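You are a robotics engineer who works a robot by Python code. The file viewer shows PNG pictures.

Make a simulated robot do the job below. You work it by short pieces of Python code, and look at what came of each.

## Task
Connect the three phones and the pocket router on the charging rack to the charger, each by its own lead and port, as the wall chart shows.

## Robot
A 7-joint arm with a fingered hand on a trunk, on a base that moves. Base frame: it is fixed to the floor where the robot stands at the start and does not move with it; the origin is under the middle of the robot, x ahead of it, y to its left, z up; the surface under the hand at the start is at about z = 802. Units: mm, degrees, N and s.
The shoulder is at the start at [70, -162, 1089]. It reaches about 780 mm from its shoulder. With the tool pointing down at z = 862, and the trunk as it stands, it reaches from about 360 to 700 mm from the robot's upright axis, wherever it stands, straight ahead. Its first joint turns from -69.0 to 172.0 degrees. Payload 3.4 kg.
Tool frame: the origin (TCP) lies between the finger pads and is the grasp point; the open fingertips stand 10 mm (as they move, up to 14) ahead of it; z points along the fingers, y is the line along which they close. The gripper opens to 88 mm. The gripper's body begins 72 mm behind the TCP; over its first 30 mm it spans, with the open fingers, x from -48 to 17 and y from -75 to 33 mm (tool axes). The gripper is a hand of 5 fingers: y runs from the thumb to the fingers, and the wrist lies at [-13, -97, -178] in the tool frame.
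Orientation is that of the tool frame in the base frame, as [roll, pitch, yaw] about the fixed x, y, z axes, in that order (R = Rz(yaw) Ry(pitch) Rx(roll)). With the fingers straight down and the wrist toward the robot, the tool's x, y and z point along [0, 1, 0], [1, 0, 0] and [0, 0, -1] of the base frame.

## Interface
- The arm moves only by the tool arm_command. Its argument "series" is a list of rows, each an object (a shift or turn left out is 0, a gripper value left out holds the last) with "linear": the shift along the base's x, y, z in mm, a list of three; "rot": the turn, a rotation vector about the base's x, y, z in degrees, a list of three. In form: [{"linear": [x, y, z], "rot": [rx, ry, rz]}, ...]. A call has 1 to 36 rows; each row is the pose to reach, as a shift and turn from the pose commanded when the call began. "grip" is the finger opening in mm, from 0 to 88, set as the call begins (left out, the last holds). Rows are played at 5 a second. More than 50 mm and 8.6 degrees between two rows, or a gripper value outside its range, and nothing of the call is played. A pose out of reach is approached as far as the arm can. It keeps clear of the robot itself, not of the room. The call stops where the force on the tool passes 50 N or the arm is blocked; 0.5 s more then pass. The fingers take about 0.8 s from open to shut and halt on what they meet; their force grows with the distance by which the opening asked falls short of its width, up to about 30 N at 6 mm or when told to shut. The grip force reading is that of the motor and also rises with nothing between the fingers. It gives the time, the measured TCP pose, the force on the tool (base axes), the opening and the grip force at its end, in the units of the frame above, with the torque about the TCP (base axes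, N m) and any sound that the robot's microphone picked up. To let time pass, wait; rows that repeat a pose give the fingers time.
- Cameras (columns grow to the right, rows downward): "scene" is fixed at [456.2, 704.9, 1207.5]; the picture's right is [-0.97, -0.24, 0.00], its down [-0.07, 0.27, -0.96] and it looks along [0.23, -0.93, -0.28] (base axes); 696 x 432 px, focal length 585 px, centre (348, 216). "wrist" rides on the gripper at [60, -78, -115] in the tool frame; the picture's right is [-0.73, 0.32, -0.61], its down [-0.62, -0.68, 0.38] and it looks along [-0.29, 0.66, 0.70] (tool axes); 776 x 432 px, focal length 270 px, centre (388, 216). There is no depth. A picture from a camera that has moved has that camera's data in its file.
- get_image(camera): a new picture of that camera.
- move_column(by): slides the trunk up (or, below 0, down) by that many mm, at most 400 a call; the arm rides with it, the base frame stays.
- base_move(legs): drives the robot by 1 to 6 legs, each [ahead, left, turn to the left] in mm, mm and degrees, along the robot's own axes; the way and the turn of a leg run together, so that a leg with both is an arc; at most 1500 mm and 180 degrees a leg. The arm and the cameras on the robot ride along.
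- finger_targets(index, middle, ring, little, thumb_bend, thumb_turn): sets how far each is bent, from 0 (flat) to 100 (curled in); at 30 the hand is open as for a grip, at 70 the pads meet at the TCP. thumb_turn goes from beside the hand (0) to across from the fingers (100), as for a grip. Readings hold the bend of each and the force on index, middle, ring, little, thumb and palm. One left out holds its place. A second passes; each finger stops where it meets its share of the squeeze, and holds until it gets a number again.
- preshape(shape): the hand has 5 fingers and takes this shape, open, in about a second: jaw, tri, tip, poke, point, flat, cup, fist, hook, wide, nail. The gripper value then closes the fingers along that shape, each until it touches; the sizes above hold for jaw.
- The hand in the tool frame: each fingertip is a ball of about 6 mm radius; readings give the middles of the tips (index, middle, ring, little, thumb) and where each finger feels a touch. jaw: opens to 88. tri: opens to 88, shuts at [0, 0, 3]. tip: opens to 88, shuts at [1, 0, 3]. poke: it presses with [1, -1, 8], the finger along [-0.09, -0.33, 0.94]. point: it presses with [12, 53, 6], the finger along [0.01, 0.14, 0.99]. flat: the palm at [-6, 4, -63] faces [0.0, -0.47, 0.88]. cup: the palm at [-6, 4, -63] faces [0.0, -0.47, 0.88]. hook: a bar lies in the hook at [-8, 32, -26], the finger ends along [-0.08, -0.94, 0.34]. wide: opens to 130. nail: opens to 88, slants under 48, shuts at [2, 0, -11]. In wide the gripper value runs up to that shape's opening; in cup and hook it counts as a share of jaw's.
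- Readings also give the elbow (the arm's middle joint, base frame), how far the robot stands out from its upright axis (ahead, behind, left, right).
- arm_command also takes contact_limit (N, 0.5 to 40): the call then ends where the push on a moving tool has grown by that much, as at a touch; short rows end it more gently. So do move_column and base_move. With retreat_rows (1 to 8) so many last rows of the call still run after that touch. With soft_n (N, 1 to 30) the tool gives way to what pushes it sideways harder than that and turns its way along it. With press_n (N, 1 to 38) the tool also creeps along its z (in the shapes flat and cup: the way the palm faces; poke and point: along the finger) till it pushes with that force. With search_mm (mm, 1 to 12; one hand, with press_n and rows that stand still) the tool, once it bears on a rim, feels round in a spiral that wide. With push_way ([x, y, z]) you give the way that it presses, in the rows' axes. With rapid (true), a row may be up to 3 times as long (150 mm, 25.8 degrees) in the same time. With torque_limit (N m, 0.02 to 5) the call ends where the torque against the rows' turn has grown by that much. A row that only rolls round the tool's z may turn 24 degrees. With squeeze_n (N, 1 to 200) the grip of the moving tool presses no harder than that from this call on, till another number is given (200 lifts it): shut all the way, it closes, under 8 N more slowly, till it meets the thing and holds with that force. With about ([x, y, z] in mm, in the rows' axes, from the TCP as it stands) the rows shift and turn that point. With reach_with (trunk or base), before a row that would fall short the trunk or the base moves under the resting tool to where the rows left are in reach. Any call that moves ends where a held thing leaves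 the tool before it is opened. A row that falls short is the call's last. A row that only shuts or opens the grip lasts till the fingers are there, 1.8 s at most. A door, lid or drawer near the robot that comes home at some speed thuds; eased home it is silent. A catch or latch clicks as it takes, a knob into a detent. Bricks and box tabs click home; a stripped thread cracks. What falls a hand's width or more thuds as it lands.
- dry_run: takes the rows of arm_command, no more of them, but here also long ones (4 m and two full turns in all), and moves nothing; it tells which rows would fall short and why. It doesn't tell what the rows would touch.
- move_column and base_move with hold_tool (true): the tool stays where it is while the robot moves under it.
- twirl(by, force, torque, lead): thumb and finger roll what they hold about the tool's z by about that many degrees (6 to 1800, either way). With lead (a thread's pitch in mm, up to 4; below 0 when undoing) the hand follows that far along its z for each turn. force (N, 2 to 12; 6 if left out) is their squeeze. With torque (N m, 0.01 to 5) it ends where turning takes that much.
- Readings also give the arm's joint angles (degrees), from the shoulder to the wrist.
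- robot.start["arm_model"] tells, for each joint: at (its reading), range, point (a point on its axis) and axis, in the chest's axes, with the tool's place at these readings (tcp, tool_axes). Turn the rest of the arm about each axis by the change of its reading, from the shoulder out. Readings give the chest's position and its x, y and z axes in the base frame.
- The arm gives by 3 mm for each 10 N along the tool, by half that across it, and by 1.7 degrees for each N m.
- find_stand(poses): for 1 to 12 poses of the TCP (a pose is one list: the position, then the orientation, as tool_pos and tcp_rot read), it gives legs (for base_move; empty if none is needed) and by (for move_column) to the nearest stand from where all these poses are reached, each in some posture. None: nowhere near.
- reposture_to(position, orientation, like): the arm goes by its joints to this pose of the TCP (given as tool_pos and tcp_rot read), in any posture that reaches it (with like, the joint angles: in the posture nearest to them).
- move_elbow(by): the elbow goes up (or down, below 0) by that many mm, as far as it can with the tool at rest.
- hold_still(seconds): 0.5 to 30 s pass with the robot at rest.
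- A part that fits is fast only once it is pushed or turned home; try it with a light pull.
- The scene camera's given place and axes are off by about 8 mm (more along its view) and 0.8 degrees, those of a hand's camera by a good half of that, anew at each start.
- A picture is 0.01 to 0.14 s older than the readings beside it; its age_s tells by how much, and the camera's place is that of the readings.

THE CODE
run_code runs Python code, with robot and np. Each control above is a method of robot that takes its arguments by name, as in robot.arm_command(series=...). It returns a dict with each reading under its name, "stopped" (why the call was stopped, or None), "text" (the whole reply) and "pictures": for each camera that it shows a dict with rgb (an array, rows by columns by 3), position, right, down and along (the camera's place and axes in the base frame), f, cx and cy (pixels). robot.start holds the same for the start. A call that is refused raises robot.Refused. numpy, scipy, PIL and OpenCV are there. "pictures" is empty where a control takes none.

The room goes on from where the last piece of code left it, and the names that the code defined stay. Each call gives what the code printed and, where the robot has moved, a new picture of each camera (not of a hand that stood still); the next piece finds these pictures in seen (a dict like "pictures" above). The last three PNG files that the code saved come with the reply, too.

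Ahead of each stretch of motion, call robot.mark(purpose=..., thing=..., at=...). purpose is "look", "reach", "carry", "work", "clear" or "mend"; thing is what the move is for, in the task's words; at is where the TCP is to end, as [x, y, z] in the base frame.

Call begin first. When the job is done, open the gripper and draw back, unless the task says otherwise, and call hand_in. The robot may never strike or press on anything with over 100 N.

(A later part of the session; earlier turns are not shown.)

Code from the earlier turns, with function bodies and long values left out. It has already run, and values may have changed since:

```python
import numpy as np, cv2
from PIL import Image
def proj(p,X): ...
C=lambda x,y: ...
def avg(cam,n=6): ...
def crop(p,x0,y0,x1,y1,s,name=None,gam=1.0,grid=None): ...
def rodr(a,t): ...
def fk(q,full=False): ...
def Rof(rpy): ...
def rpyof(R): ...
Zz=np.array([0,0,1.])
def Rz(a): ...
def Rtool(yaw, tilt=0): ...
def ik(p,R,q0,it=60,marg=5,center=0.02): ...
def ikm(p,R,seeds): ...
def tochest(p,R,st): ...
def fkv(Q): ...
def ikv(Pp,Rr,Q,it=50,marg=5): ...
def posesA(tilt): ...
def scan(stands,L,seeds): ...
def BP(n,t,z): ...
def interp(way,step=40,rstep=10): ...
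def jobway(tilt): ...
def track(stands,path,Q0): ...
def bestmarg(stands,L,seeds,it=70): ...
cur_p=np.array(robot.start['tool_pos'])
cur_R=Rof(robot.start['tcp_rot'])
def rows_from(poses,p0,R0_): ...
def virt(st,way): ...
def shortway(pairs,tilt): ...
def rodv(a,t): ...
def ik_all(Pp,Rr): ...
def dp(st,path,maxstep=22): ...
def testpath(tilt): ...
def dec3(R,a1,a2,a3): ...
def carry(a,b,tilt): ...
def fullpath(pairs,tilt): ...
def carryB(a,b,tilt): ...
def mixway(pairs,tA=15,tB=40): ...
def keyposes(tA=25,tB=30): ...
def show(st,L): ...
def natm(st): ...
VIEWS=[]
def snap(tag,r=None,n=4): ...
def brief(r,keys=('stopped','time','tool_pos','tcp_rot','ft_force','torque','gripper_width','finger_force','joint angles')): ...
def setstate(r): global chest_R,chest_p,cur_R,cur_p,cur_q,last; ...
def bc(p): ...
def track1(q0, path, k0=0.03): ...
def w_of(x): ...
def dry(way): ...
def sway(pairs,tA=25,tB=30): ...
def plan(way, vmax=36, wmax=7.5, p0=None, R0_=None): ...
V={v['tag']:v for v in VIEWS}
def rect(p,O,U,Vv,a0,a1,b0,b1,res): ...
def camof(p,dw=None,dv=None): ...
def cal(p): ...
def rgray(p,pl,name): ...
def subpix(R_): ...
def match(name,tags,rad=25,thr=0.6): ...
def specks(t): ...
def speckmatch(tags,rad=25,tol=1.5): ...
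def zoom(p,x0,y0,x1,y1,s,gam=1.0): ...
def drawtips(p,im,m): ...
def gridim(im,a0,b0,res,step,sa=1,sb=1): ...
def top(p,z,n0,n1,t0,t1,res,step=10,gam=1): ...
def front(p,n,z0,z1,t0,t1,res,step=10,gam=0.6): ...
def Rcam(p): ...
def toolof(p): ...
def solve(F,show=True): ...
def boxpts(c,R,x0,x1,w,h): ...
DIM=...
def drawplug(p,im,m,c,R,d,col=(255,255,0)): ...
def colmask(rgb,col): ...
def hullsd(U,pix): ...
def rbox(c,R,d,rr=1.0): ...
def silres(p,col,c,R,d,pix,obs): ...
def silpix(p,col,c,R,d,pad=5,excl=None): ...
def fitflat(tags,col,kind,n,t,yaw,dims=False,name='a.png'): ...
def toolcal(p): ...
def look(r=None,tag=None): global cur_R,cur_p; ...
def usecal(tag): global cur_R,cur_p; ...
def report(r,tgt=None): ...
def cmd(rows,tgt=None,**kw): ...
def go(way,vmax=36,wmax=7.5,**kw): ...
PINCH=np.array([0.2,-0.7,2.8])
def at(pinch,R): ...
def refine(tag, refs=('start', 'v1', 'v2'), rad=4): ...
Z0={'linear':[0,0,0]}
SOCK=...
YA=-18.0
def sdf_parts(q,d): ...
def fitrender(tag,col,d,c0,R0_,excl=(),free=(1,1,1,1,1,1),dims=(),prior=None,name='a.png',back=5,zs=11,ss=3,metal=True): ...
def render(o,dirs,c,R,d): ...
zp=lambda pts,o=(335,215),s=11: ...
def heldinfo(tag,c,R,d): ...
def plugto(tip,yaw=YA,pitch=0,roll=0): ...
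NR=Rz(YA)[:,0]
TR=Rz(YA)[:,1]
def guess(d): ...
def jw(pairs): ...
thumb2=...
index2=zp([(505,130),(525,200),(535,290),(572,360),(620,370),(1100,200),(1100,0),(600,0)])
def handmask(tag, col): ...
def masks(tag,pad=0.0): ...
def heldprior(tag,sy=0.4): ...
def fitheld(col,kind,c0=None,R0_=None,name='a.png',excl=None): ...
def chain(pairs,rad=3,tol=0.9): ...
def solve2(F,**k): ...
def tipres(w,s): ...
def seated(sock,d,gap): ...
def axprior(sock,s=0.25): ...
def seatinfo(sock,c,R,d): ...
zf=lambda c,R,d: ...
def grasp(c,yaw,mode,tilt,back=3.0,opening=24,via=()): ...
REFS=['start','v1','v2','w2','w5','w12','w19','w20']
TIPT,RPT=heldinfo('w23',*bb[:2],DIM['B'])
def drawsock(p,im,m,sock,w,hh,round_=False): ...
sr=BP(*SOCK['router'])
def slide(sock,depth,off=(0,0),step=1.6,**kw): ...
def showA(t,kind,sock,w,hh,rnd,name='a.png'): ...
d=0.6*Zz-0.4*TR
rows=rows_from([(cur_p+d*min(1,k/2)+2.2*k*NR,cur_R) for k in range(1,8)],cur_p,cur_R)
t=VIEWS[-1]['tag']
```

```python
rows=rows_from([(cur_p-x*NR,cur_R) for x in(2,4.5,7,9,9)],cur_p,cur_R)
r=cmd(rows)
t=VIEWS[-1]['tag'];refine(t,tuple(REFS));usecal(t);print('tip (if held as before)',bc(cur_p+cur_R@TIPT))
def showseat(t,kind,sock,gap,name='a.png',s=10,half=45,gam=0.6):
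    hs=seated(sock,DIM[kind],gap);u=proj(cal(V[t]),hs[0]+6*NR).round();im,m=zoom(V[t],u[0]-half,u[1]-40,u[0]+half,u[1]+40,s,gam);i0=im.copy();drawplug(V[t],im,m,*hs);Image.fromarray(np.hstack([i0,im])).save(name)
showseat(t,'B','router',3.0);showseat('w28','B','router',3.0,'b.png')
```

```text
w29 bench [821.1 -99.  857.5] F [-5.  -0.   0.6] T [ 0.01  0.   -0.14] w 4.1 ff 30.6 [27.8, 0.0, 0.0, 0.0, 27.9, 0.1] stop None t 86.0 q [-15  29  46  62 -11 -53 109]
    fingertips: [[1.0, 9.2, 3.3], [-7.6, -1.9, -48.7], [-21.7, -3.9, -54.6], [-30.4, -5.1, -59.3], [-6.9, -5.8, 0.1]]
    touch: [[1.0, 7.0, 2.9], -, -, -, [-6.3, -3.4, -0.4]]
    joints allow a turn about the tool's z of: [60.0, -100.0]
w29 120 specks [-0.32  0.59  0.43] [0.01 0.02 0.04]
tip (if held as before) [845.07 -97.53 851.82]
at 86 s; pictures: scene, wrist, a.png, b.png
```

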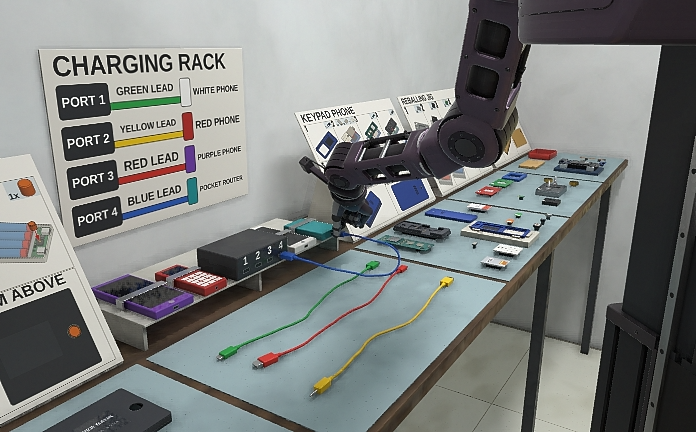

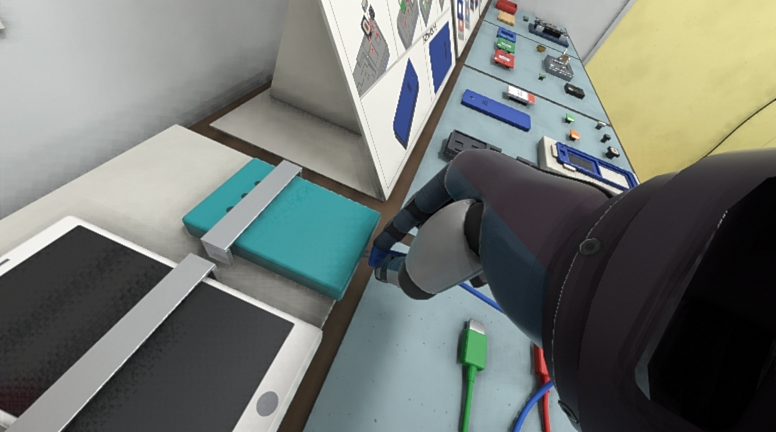

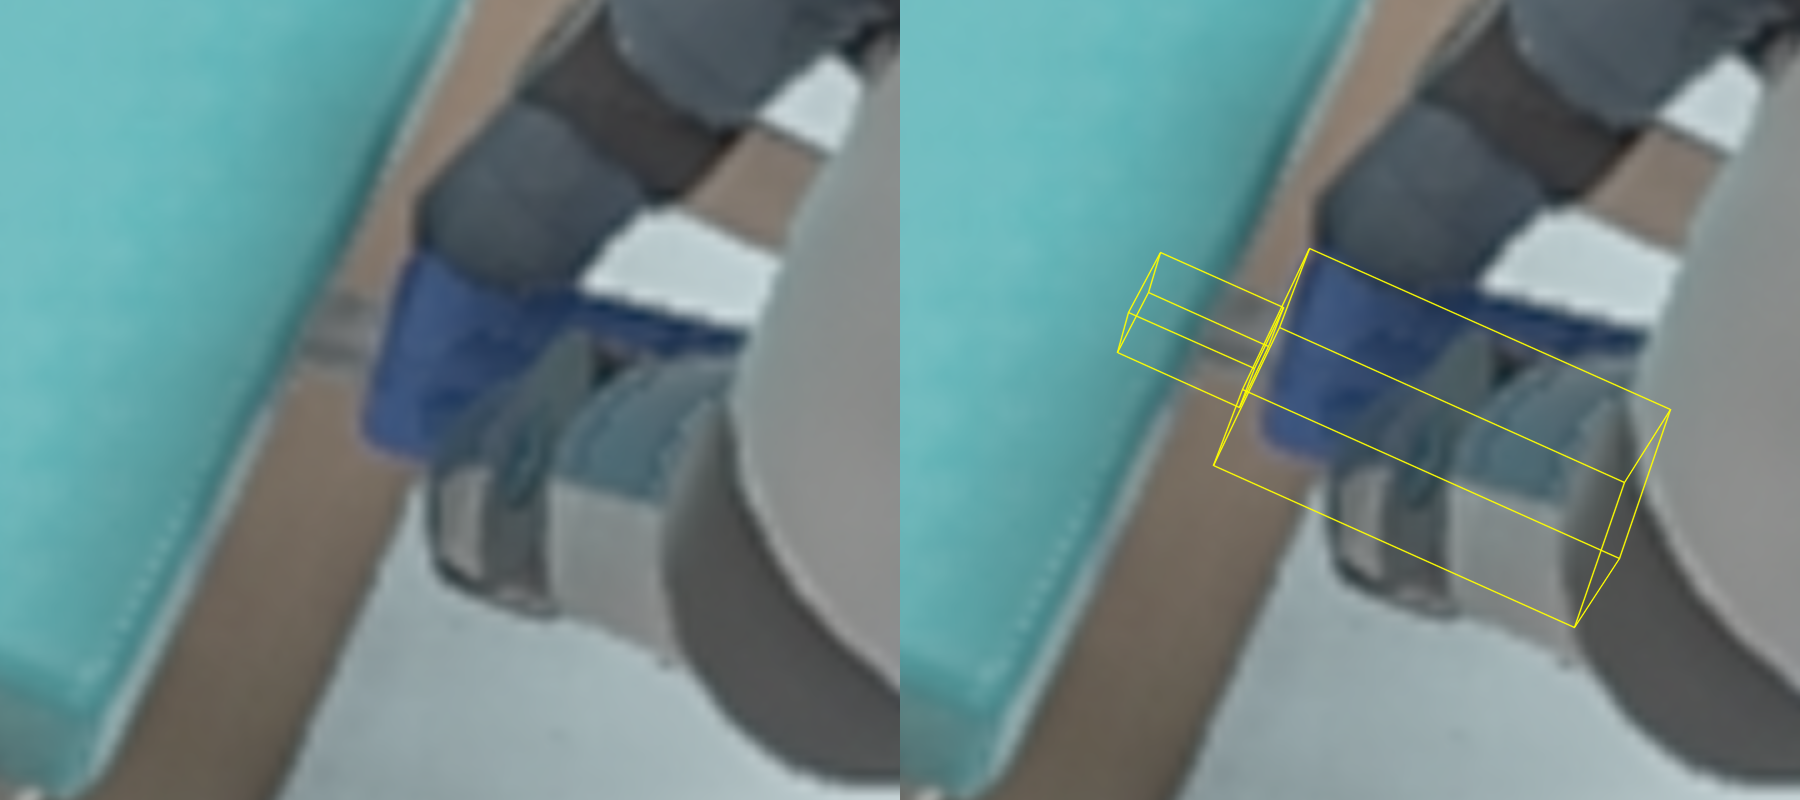

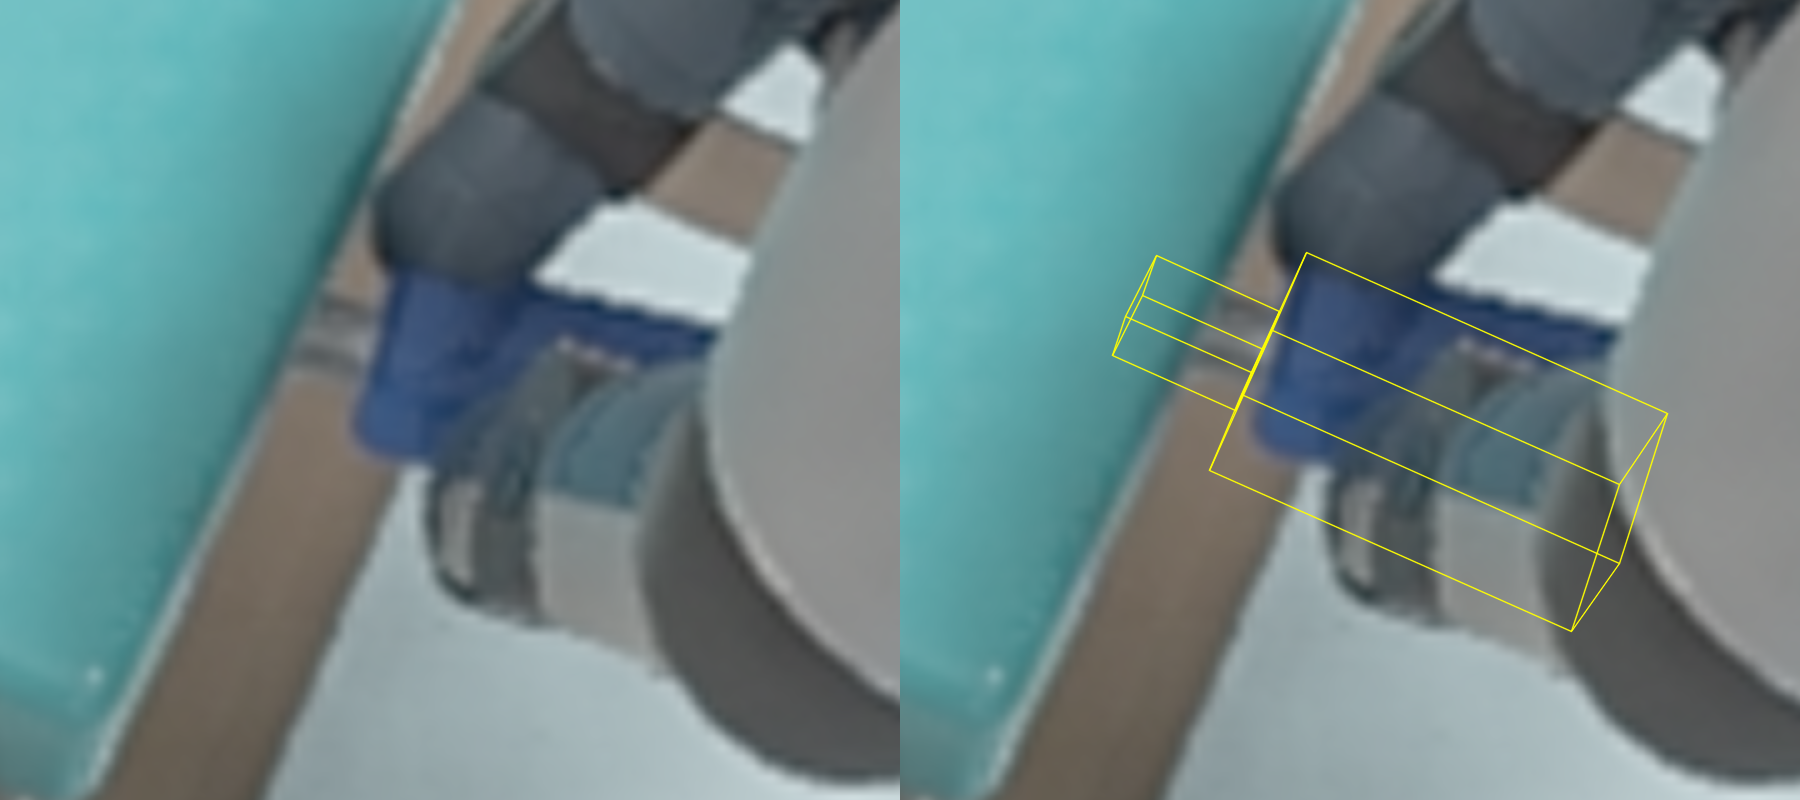

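```python
rows=rows_from([(cur_p-x*NR,cur_R) for x in(1,2.5,4,4,4,4)],cur_p,cur_R)
r=cmd(rows,squeeze_n=6)
t=VIEWS[-1]['tag'];refine(t,tuple(REFS));usecal(t);print('tip (if held as before)',bc(cur_p+cur_R@TIPT));showseat(t,'B','router',3.0)
```

```text
w30 bench [818.5 -97.8 856.5] F [0.5 0.1 0.3] T [0.03 0.01 0.01] w 6.8 ff 3.2 [3.2, 0.0, 0.0, 0.1, 3.2, 0.2] stop None t 87.7 q [-16  28  46  63 -11 -53 109]
    mean force: [-0.47, 0.05, -0.08]
    fingertips: [[1.0, 9.2, 3.3], [-6.4, -1.6, -45.6], [-21.0, -4.2, -52.4], [-31.2, -6.3, -55.5], [-0.4, -10.2, 1.4]]
    touch: [[0.2, 4.8, 3.2], -, -, -, [-1.4, -5.9, 3.3]]
    joints allow a turn about the tool's z of: [70.0, -100.0]
w30 105 specks [-0.27  0.02  0.32] [-0.    0.02 -0.  ]
tip (if held as before) [842.48 -96.81 850.81]
at 88 s; pictures: scene, wrist, a.png
```

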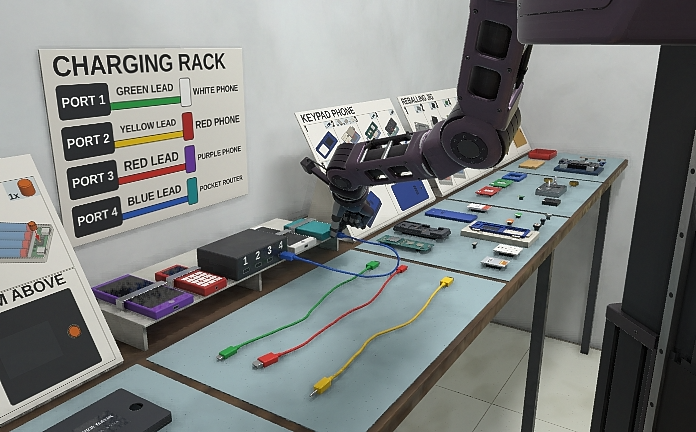

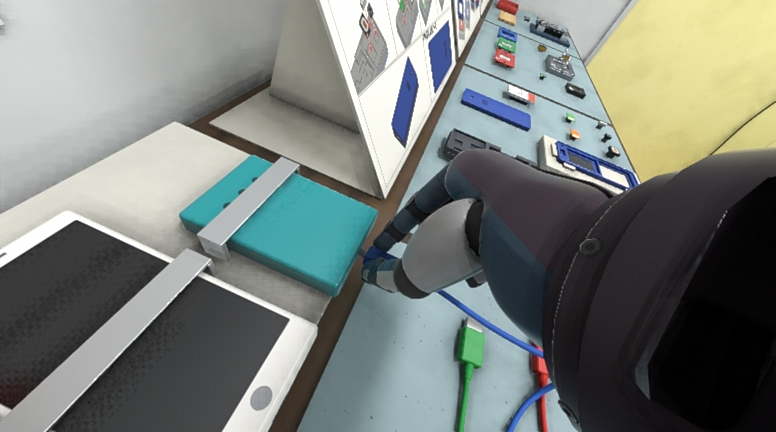

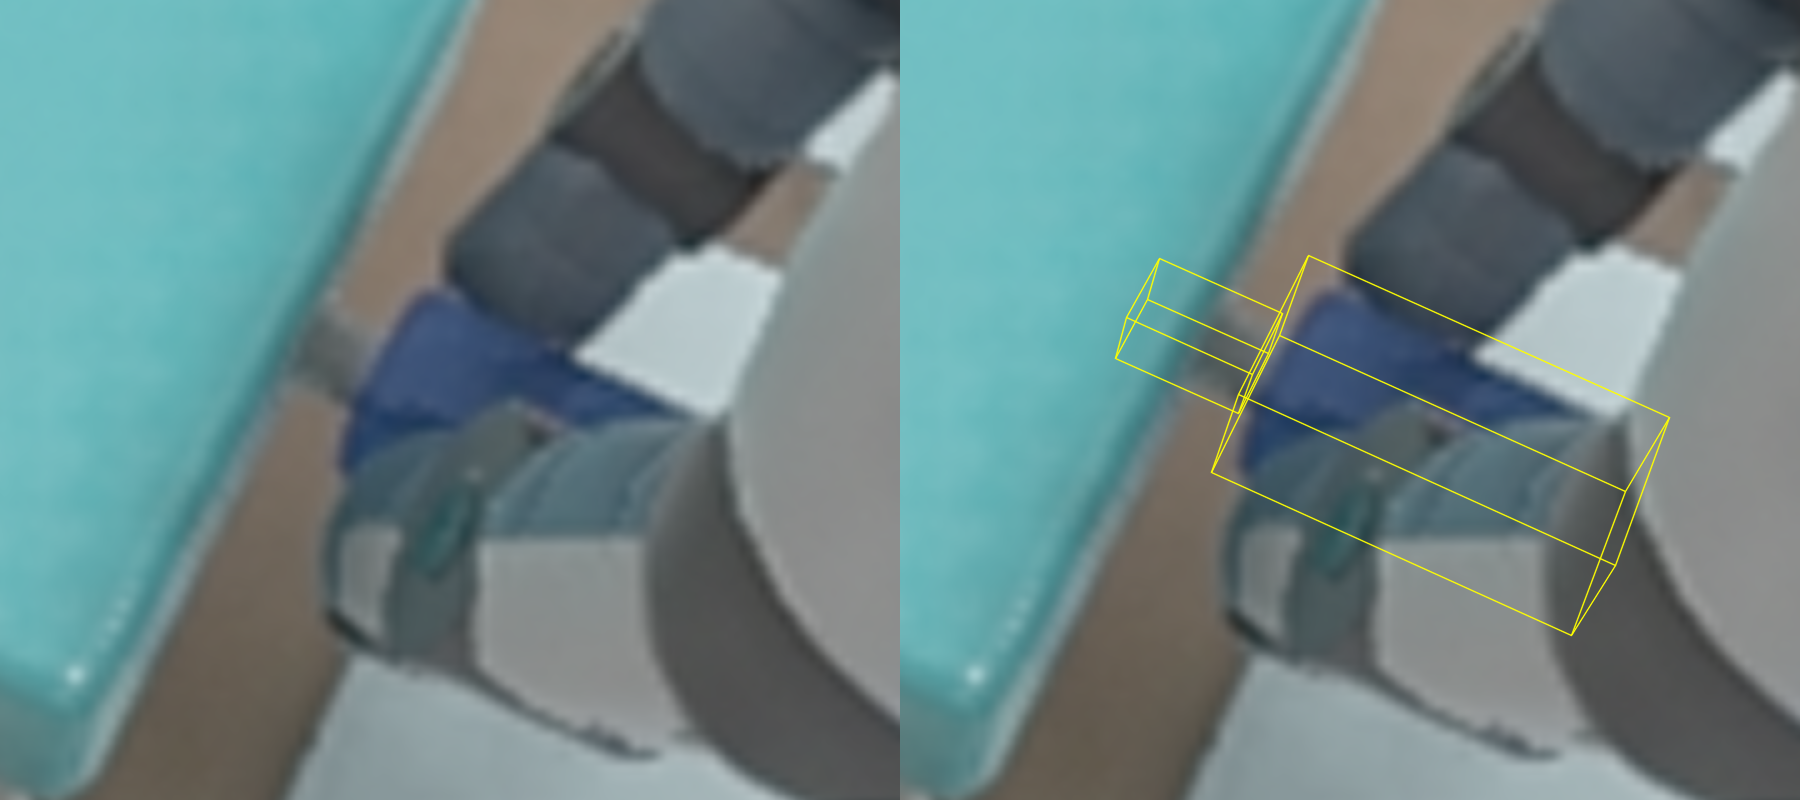

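```python
robot.mark(purpose='work',thing='blue lead, pocket router (light pull)',at=[float(x) for x in cur_p-4*NR])
rows=rows_from([(cur_p-x*NR-0.4*TR,cur_R) for x in(0.5,1.5,3,4.5,4.5,4.5)],cur_p,cur_R)
r=cmd(rows,squeeze_n=12)
t=VIEWS[-1]['tag'];refine(t,tuple(REFS));usecal(t);print('tip (if held as before)',bc(cur_p+cur_R@TIPT));showseat(t,'B','router',3.0)
```

```text
w31 bench [813.4 -98.5 856.2] F [ 0.3 -0.4 -0.5] T [0.03 0.01 0.  ] w 4.5 ff 5.7 [6.4, 0.0, 0.0, 0.0, 6.6, 0.0] stop None t 89.4 q [-16  28  47  64 -11 -53 109]
    mean force: [0.67, -0.77, -0.5]
    fingertips: [[1.4, 8.1, 3.4], [-7.1, -1.5, -48.8], [-21.2, -3.5, -55.4], [-31.2, -5.0, -59.2], [-7.0, -9.0, 1.6]]
    touch: [[1.6, 4.5, 2.5], -, -, -, [-5.1, -4.7, 1.3]]
    joints allow a turn about the tool's z of: [70.0, -110.0]
w31 113 specks [0.15 0.07 0.6 ] [-0.01 -0.    0.05]
tip (if held as before) [837.92 -97.45 850.76]
at 90 s; pictures: scene, wrist, a.png
```

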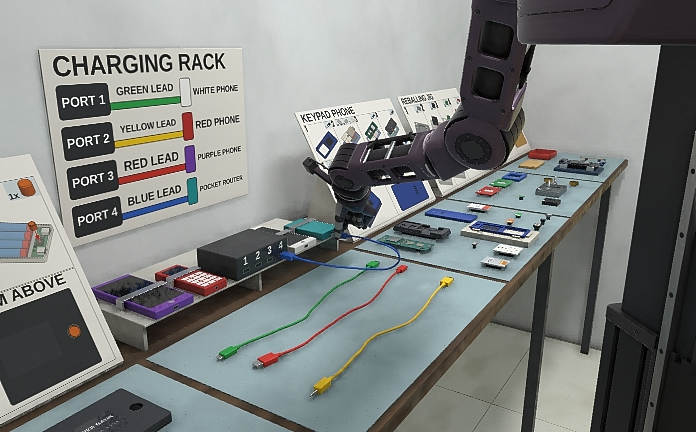

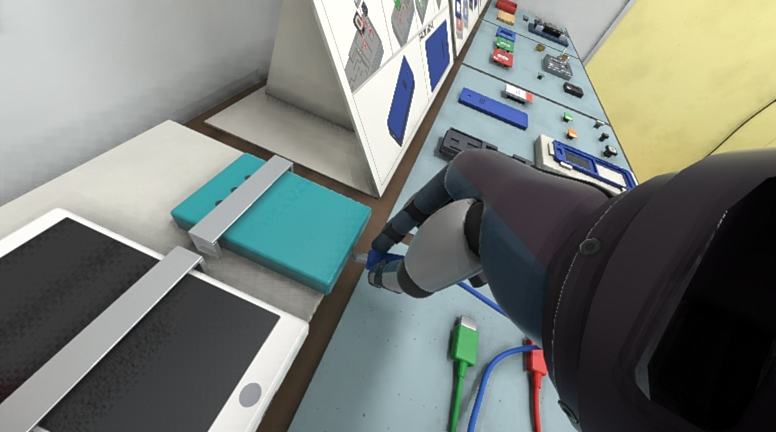

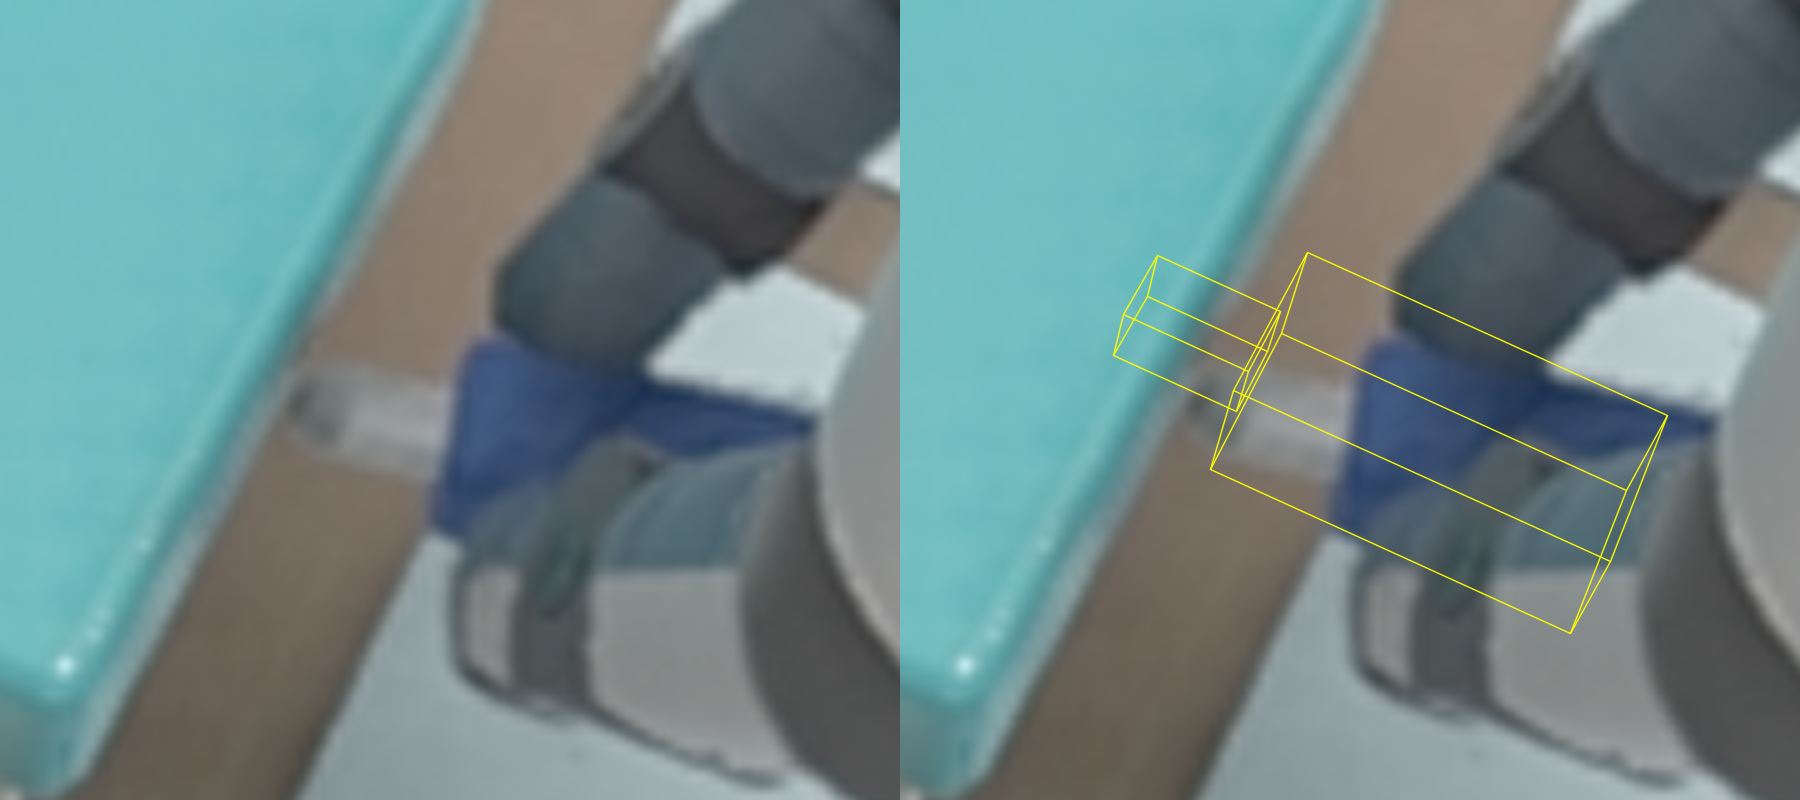

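```python
DA=dict(DIM['A'])
for tg,yw,gp in(('w12',-2,7),('w13',-14,3),('w14',5,3),('w15',7,2.5),('w16',6,2),('w17',4,2),('w18',4,2),('w19',4,2)):
    R_=Rz(YA+yw);c_=BP(*SOCK['p4'])-R_[:,0]*(gp+12.1)
    ex=() if tg=='w19' else ((thumb2,index2) if tg=='w13' else masks(tg))
    hh=fitrender(tg,'blue',DA,c_,R_,excl=ex,prior=axprior('p4',0.2),name=None);seatinfo('p4',*hh)
```

```text
w12 fit [-2.89 -0.65 -1.64 -0.1  -3.24  0.4 ] sd [0.17 0.15 0.12 0.87 0.39 0.34] cost 339 607
p4 gap 9.92 front [821.7  58.7 854.6] roll,pitch,yaw [-0.1 -3.2 -1.6]
w13 fit [-1.52 -0.09 -1.62  1.12 -5.54  0.01] sd [0.11 0.16 0.1  0.69 0.38 0.32] cost 498 766
p4 gap 4.46 front [827.1  59.9 855.1] roll,pitch,yaw [  1.1  -5.5 -14. ]
w14 fit [-2.03 -0.45  0.09 -0.39 -0.33  1.38] sd [0.22 0.16 0.13 0.71 0.44 0.41] cost 508 811
p4 gap 5.0 front [826.6  58.3 855.8] roll,pitch,yaw [-0.4 -0.3  6.4]
w15 fit [-2.07 -1.27  0.08  2.24 -0.4   3.14] sd [0.17 0.13 0.12 0.5  0.3  0.32] cost 706 1059
p4 gap 4.48 front [827.1  57.8 855.8] roll,pitch,yaw [ 2.2 -0.5 10.1]
w16 fit [ 0.42  0.18 -0.74 -0.91 -3.31 -2.14] sd [0.18 0.13 0.11 0.62 0.33 0.36] cost 914 999
p4 gap 1.57 front [830.   58.5 855.6] roll,pitch,yaw [-0.9 -3.3  3.9]
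w17 fit [ 1.91  0.22 -1.15 -1.62 -4.81 -2.4 ] sd [0.17 0.13 0.11 0.65 0.39 0.38] cost 976 985
p4 gap 0.13 front [831.5  58.6 855.5] roll,pitch,yaw [-1.5 -4.8  1.7]
w18 fit [ 1.59  0.24 -0.89 -0.51 -3.65 -2.39] sd [0.2  0.14 0.12 0.73 0.43 0.41] cost 806 929
p4 gap 0.43 front [831.2  58.6 855.5] roll,pitch,yaw [-0.4 -3.7  1.6]
w19 fit [-0.29 -0.6   0.14  1.8  -0.96  1.57] sd [0.14 0.08 0.11 0.53 0.27 0.2 ] cost 1241 1455
p4 gap 2.27 front [829.3  58.5 855.9] roll,pitch,yaw [ 1.8 -1.   5.6]
at 90 s; pictures: none, as the robot has not moved
```

```python
r=cmd([Z0]*4,squeeze_n=6)
t=VIEWS[-1]['tag'];refine(t,tuple(REFS));usecal(t);showseat(t,'B','router',3.0)
Sx=avg('scene');Image.fromarray(top(Sx,805,520,860,-220,400,0.45,20)).save('b.png')
crop(Sx,270,210,460,310,8,'c.png',0.8)
```

```text
w32 bench [813.4 -98.5 856.3] F [-0.  -0.2 -0.5] T [ 0.02  0.03 -0.02] w 4.9 ff 2.9 [3.7, 0.1, 0.0, 0.0, 3.7, 0.0] stop None t 90.9 q [-16  28  47  64 -11 -53 109]
    mean force: [-0.09, 0.32, -0.25]
    fingertips: [[1.0, 8.6, 4.2], [-6.7, -1.5, -46.3], [-21.5, -5.0, -52.0], [-30.5, -5.7, -56.8], [-4.5, -12.0, 2.3]]
    touch: [[0.2, 4.0, 4.1], -, -, -, [-3.7, -7.0, 2.9]]
    joints allow a turn about the tool's z of: [70.0, -110.0]
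w32 108 specks [0.24 0.07 0.62] [0.   0.01 0.03]
at 91 s; pictures: scene, wrist, a.png, b.png, c.png
```

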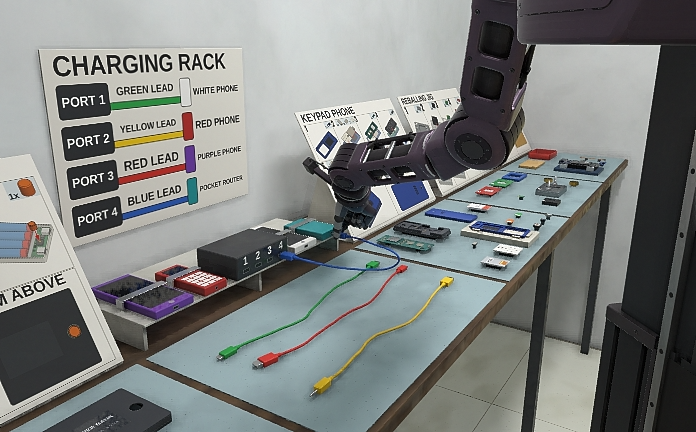

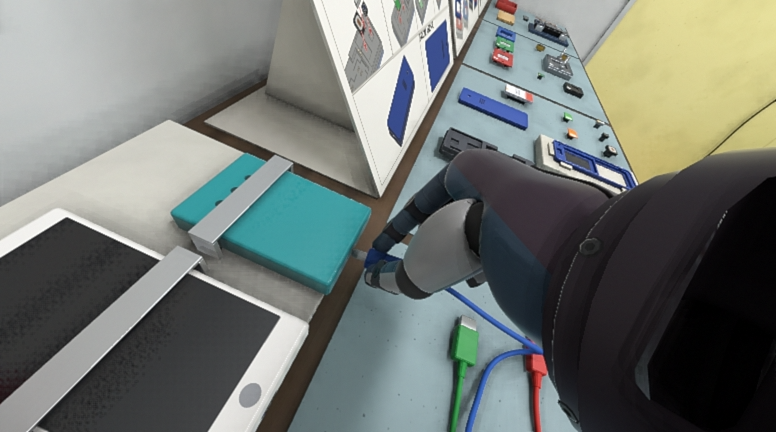

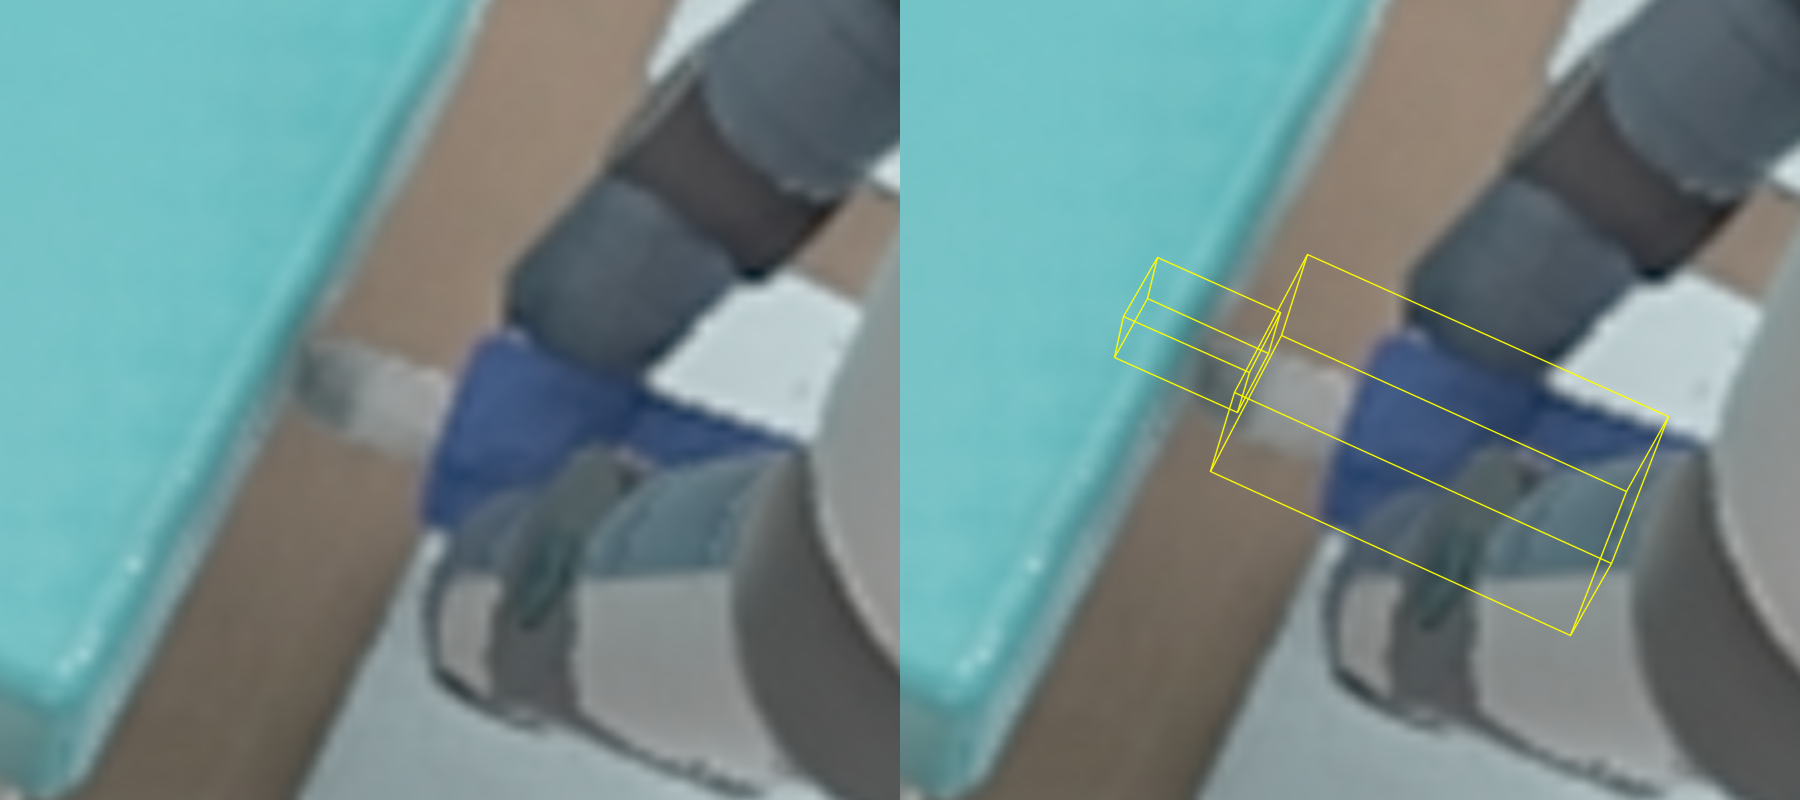

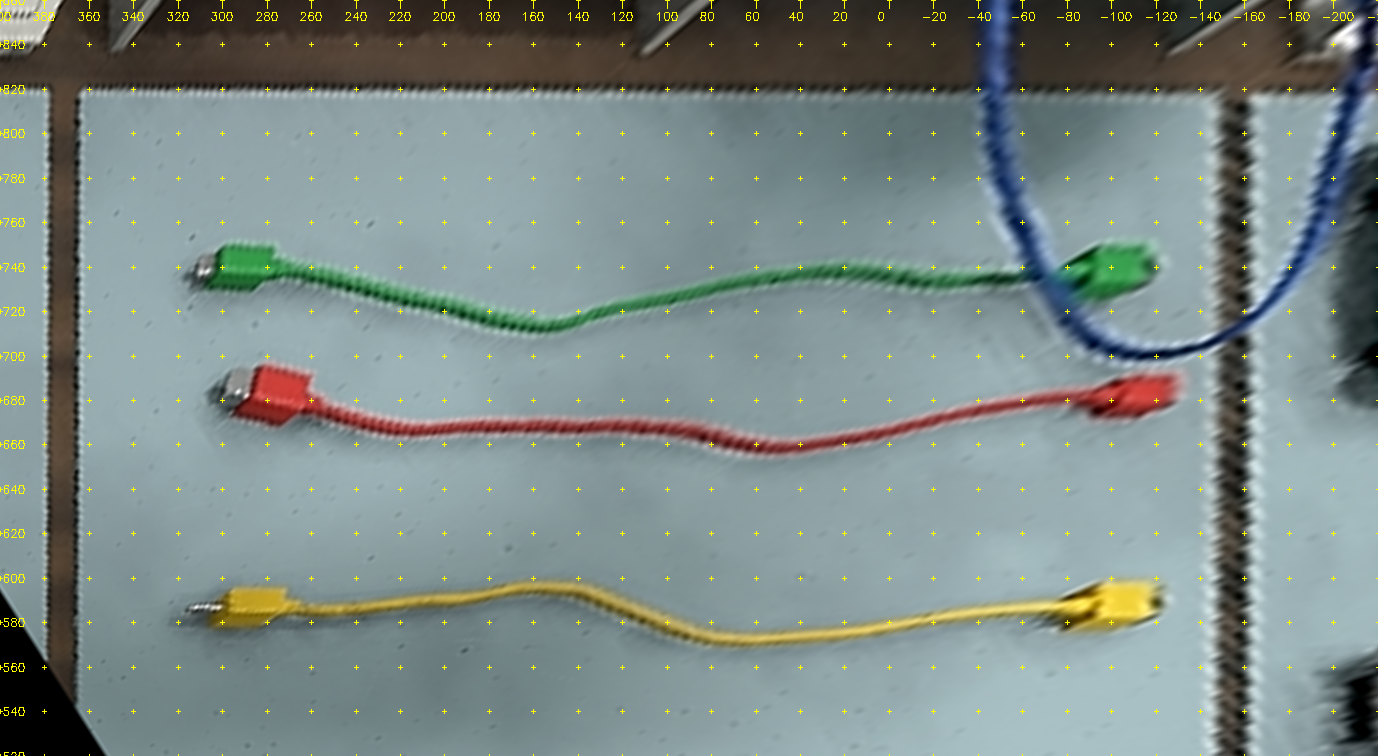

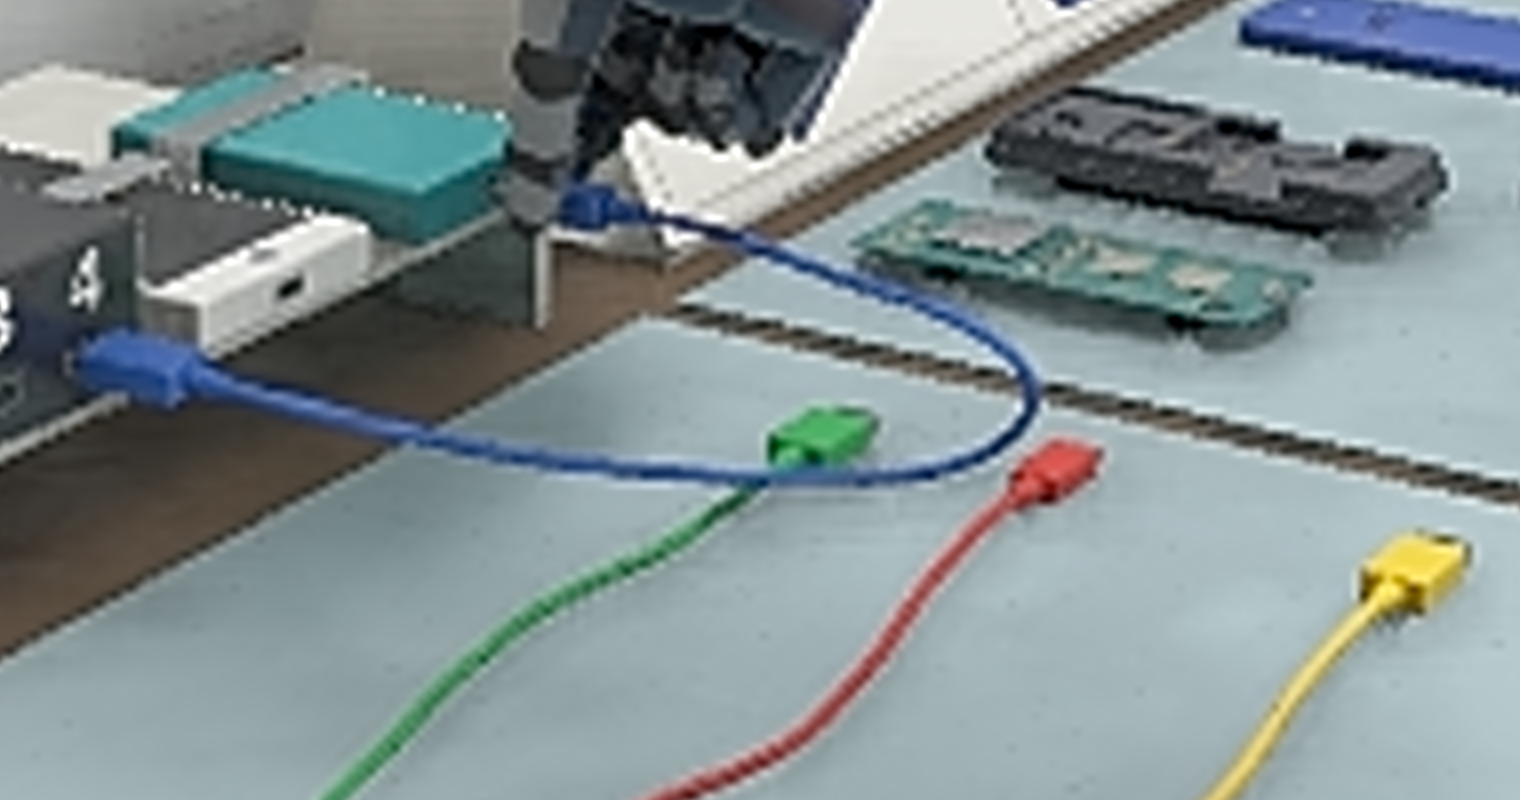

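```python
import inspect
print(PINCH, DIM, Z0)
print(cur_p, bc(cur_p)); print(cur_R)
print(list(V.keys()))
```

```text
[ 0.2 -0.7  2.8] {'A': {'L': 24.2, 'W': 15.8, 'H': 8.3, 'l': 7.8, 'w': 12, 'h': 4.5, 'rr': 1.8, 'r0': 3.2, 'r1': 2.0, 'sl': 10.0, 'rc': 1.75}, 'M': {'L': 24.2, 'W': 12.3, 'H': 7.6, 'l': 5.5, 'w': 7, 'h': 2.2}, 'B': {'L': 24.2, 'W': 11.0, 'H': 9.6, 'l': 8.3, 'w': 4.8, 'h': 4.8, 'rr': 1.8, 'r0': 3.2, 'r1': 2.0, 'sl': 10.0, 'rc': 1.75, 'round': True}} {'linear': [0, 0, 0]}
[ 744.98 -341.72  856.96] [813.67 -98.47 856.96]
[[ 0.86 -0.31  0.4 ]
 [-0.28 -0.95 -0.13]
 [ 0.43  0.   -0.9 ]]
['start', 'base', 'col', 'v1', 'v2', 'S', 'w1', 'w2', 'w3', 'w4', 'w5', 'w6', 'w7', 'w8', 'w9', 'w10', 'w11', 'w12', 'w13', 'w14', 'w15', 'w16', 'w17', 'w18', 'w19', 'w20', 'w21', 'w22', 'w23', 'w24', 'w25', 'w26', 'w27', 'w28', 'w29', 'w30', 'w31', 'w32']
at 91 s; pictures: none, as the robot has not moved
```

```python
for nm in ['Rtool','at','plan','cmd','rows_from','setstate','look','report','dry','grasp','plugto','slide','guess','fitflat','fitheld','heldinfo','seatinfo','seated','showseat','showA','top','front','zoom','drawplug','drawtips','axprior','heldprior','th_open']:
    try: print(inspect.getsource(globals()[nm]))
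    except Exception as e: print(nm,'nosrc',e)
from PIL import Image
Image.fromarray(robot.get_image(camera='scene')['pictures']['scene']['rgb']).resize((1392,864),Image.BICUBIC).save('s.png')
Image.fromarray(robot.get_image(camera='wrist')['pictures']['wrist']['rgb']).resize((1552,864),Image.BICUBIC).save('w.png')
```

```text
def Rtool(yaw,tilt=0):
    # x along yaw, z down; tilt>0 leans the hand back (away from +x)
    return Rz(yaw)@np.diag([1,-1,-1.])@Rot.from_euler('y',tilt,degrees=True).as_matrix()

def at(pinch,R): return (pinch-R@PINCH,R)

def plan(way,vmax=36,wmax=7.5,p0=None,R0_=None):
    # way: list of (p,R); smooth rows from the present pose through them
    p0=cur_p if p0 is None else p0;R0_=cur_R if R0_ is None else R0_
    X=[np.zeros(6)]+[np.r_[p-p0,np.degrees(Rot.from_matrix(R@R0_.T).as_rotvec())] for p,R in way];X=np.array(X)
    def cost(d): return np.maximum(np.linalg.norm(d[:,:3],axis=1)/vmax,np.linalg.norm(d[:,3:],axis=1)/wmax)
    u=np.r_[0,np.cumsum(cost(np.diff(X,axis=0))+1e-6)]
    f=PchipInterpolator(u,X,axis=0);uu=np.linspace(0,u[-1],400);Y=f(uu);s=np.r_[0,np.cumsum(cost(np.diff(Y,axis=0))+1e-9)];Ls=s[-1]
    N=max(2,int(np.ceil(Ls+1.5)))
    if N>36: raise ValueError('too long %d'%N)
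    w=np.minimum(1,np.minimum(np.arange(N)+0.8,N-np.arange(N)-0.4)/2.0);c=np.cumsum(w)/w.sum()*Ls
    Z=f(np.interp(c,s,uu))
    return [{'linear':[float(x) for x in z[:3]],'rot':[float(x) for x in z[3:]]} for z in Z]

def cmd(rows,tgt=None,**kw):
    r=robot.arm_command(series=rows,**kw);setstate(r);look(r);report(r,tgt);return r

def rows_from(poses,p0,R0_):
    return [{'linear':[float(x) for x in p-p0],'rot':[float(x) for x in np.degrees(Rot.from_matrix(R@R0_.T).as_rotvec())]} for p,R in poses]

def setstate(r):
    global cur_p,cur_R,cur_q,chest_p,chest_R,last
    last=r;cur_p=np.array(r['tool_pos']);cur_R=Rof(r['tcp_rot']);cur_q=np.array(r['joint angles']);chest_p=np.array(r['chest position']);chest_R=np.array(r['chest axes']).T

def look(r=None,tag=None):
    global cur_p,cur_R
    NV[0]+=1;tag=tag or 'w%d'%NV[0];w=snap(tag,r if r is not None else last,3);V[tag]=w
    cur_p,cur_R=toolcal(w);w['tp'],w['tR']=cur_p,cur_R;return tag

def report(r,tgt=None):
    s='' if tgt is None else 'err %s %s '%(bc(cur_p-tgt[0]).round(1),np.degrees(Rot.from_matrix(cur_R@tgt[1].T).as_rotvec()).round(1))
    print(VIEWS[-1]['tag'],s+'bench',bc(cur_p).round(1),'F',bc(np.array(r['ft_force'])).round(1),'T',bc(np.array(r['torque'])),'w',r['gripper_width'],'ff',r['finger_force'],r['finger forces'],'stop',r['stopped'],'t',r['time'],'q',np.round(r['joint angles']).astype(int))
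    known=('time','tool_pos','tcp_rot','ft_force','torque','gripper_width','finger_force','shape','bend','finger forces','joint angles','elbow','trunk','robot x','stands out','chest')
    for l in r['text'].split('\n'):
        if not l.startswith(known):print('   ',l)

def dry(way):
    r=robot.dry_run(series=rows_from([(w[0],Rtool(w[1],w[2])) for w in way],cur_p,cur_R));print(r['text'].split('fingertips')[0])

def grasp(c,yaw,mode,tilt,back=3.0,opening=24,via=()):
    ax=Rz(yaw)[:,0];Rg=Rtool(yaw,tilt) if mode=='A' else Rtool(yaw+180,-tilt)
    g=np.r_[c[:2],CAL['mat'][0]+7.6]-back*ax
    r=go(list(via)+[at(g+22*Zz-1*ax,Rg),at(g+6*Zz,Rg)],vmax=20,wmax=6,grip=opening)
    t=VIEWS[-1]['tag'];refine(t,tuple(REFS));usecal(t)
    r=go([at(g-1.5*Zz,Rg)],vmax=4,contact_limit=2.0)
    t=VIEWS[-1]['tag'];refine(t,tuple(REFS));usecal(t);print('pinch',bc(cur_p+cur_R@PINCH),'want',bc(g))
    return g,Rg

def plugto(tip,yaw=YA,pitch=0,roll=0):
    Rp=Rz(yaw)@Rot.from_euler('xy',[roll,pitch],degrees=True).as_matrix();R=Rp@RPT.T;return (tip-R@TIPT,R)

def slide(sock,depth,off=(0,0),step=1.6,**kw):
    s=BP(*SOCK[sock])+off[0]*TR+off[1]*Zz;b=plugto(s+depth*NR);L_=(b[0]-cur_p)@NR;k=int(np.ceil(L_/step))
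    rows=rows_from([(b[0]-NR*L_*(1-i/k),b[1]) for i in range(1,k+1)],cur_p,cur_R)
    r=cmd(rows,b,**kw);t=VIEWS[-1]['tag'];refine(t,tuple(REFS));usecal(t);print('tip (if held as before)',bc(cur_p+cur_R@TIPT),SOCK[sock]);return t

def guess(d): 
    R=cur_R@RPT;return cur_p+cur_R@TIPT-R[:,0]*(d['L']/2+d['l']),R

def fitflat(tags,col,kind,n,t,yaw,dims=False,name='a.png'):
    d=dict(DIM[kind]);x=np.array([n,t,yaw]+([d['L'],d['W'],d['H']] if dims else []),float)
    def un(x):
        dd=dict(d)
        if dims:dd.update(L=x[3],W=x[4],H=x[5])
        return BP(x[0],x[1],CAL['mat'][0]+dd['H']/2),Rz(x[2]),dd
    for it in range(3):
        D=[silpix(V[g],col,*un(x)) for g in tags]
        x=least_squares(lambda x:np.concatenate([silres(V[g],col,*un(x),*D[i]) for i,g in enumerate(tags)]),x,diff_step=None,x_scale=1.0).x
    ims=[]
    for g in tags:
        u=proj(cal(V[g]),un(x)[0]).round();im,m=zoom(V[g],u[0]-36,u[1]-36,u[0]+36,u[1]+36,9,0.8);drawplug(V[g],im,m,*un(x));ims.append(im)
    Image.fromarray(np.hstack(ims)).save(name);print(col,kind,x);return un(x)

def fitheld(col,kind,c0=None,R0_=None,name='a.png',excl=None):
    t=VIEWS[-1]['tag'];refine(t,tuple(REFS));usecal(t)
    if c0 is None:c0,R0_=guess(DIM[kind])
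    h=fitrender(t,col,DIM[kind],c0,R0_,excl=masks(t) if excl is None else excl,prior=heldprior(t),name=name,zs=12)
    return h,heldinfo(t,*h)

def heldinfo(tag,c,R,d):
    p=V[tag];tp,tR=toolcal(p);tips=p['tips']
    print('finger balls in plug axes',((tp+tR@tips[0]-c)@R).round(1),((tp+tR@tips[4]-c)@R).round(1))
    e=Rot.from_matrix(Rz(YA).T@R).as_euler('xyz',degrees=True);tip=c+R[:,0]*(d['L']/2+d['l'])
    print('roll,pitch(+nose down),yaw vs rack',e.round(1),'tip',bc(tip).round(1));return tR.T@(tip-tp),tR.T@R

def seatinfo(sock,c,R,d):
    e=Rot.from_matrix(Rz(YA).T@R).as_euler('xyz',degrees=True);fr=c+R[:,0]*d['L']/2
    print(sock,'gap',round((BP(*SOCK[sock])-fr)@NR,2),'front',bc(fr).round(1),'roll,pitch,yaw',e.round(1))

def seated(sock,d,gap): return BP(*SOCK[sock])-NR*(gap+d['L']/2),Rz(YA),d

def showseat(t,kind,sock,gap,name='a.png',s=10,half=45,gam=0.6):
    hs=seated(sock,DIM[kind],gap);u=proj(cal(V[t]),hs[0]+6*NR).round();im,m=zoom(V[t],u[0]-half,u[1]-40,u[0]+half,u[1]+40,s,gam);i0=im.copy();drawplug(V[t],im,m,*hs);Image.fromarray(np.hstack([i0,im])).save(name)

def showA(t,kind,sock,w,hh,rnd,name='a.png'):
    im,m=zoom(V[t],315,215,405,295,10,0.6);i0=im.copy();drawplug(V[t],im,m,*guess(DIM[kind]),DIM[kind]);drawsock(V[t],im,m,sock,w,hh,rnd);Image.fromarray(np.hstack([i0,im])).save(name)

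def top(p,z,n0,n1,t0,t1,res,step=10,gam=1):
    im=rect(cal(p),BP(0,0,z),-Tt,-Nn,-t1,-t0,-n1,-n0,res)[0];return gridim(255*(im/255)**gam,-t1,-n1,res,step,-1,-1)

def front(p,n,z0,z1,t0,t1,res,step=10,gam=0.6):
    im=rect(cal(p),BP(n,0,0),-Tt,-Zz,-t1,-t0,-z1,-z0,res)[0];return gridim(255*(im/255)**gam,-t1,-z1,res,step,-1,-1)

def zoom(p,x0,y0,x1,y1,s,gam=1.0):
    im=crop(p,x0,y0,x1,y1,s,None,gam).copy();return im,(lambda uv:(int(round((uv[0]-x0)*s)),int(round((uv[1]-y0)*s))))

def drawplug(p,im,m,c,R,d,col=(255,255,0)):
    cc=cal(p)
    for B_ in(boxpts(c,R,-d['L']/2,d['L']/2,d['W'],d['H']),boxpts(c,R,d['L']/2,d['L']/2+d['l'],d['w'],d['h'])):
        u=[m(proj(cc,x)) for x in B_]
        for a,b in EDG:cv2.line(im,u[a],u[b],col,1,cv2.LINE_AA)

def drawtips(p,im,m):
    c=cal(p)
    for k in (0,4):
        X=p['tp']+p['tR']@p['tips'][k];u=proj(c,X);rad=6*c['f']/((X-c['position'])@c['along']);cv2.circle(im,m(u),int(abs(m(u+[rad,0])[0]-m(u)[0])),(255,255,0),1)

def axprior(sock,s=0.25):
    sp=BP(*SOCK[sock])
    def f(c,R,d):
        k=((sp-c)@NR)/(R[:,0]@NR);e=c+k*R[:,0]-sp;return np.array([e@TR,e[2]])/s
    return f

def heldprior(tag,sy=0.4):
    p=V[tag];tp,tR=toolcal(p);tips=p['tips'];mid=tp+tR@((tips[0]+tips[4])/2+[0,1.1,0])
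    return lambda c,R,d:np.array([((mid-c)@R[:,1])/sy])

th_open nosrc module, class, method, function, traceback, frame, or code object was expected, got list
at 91 s; pictures: s.png, w.png
```

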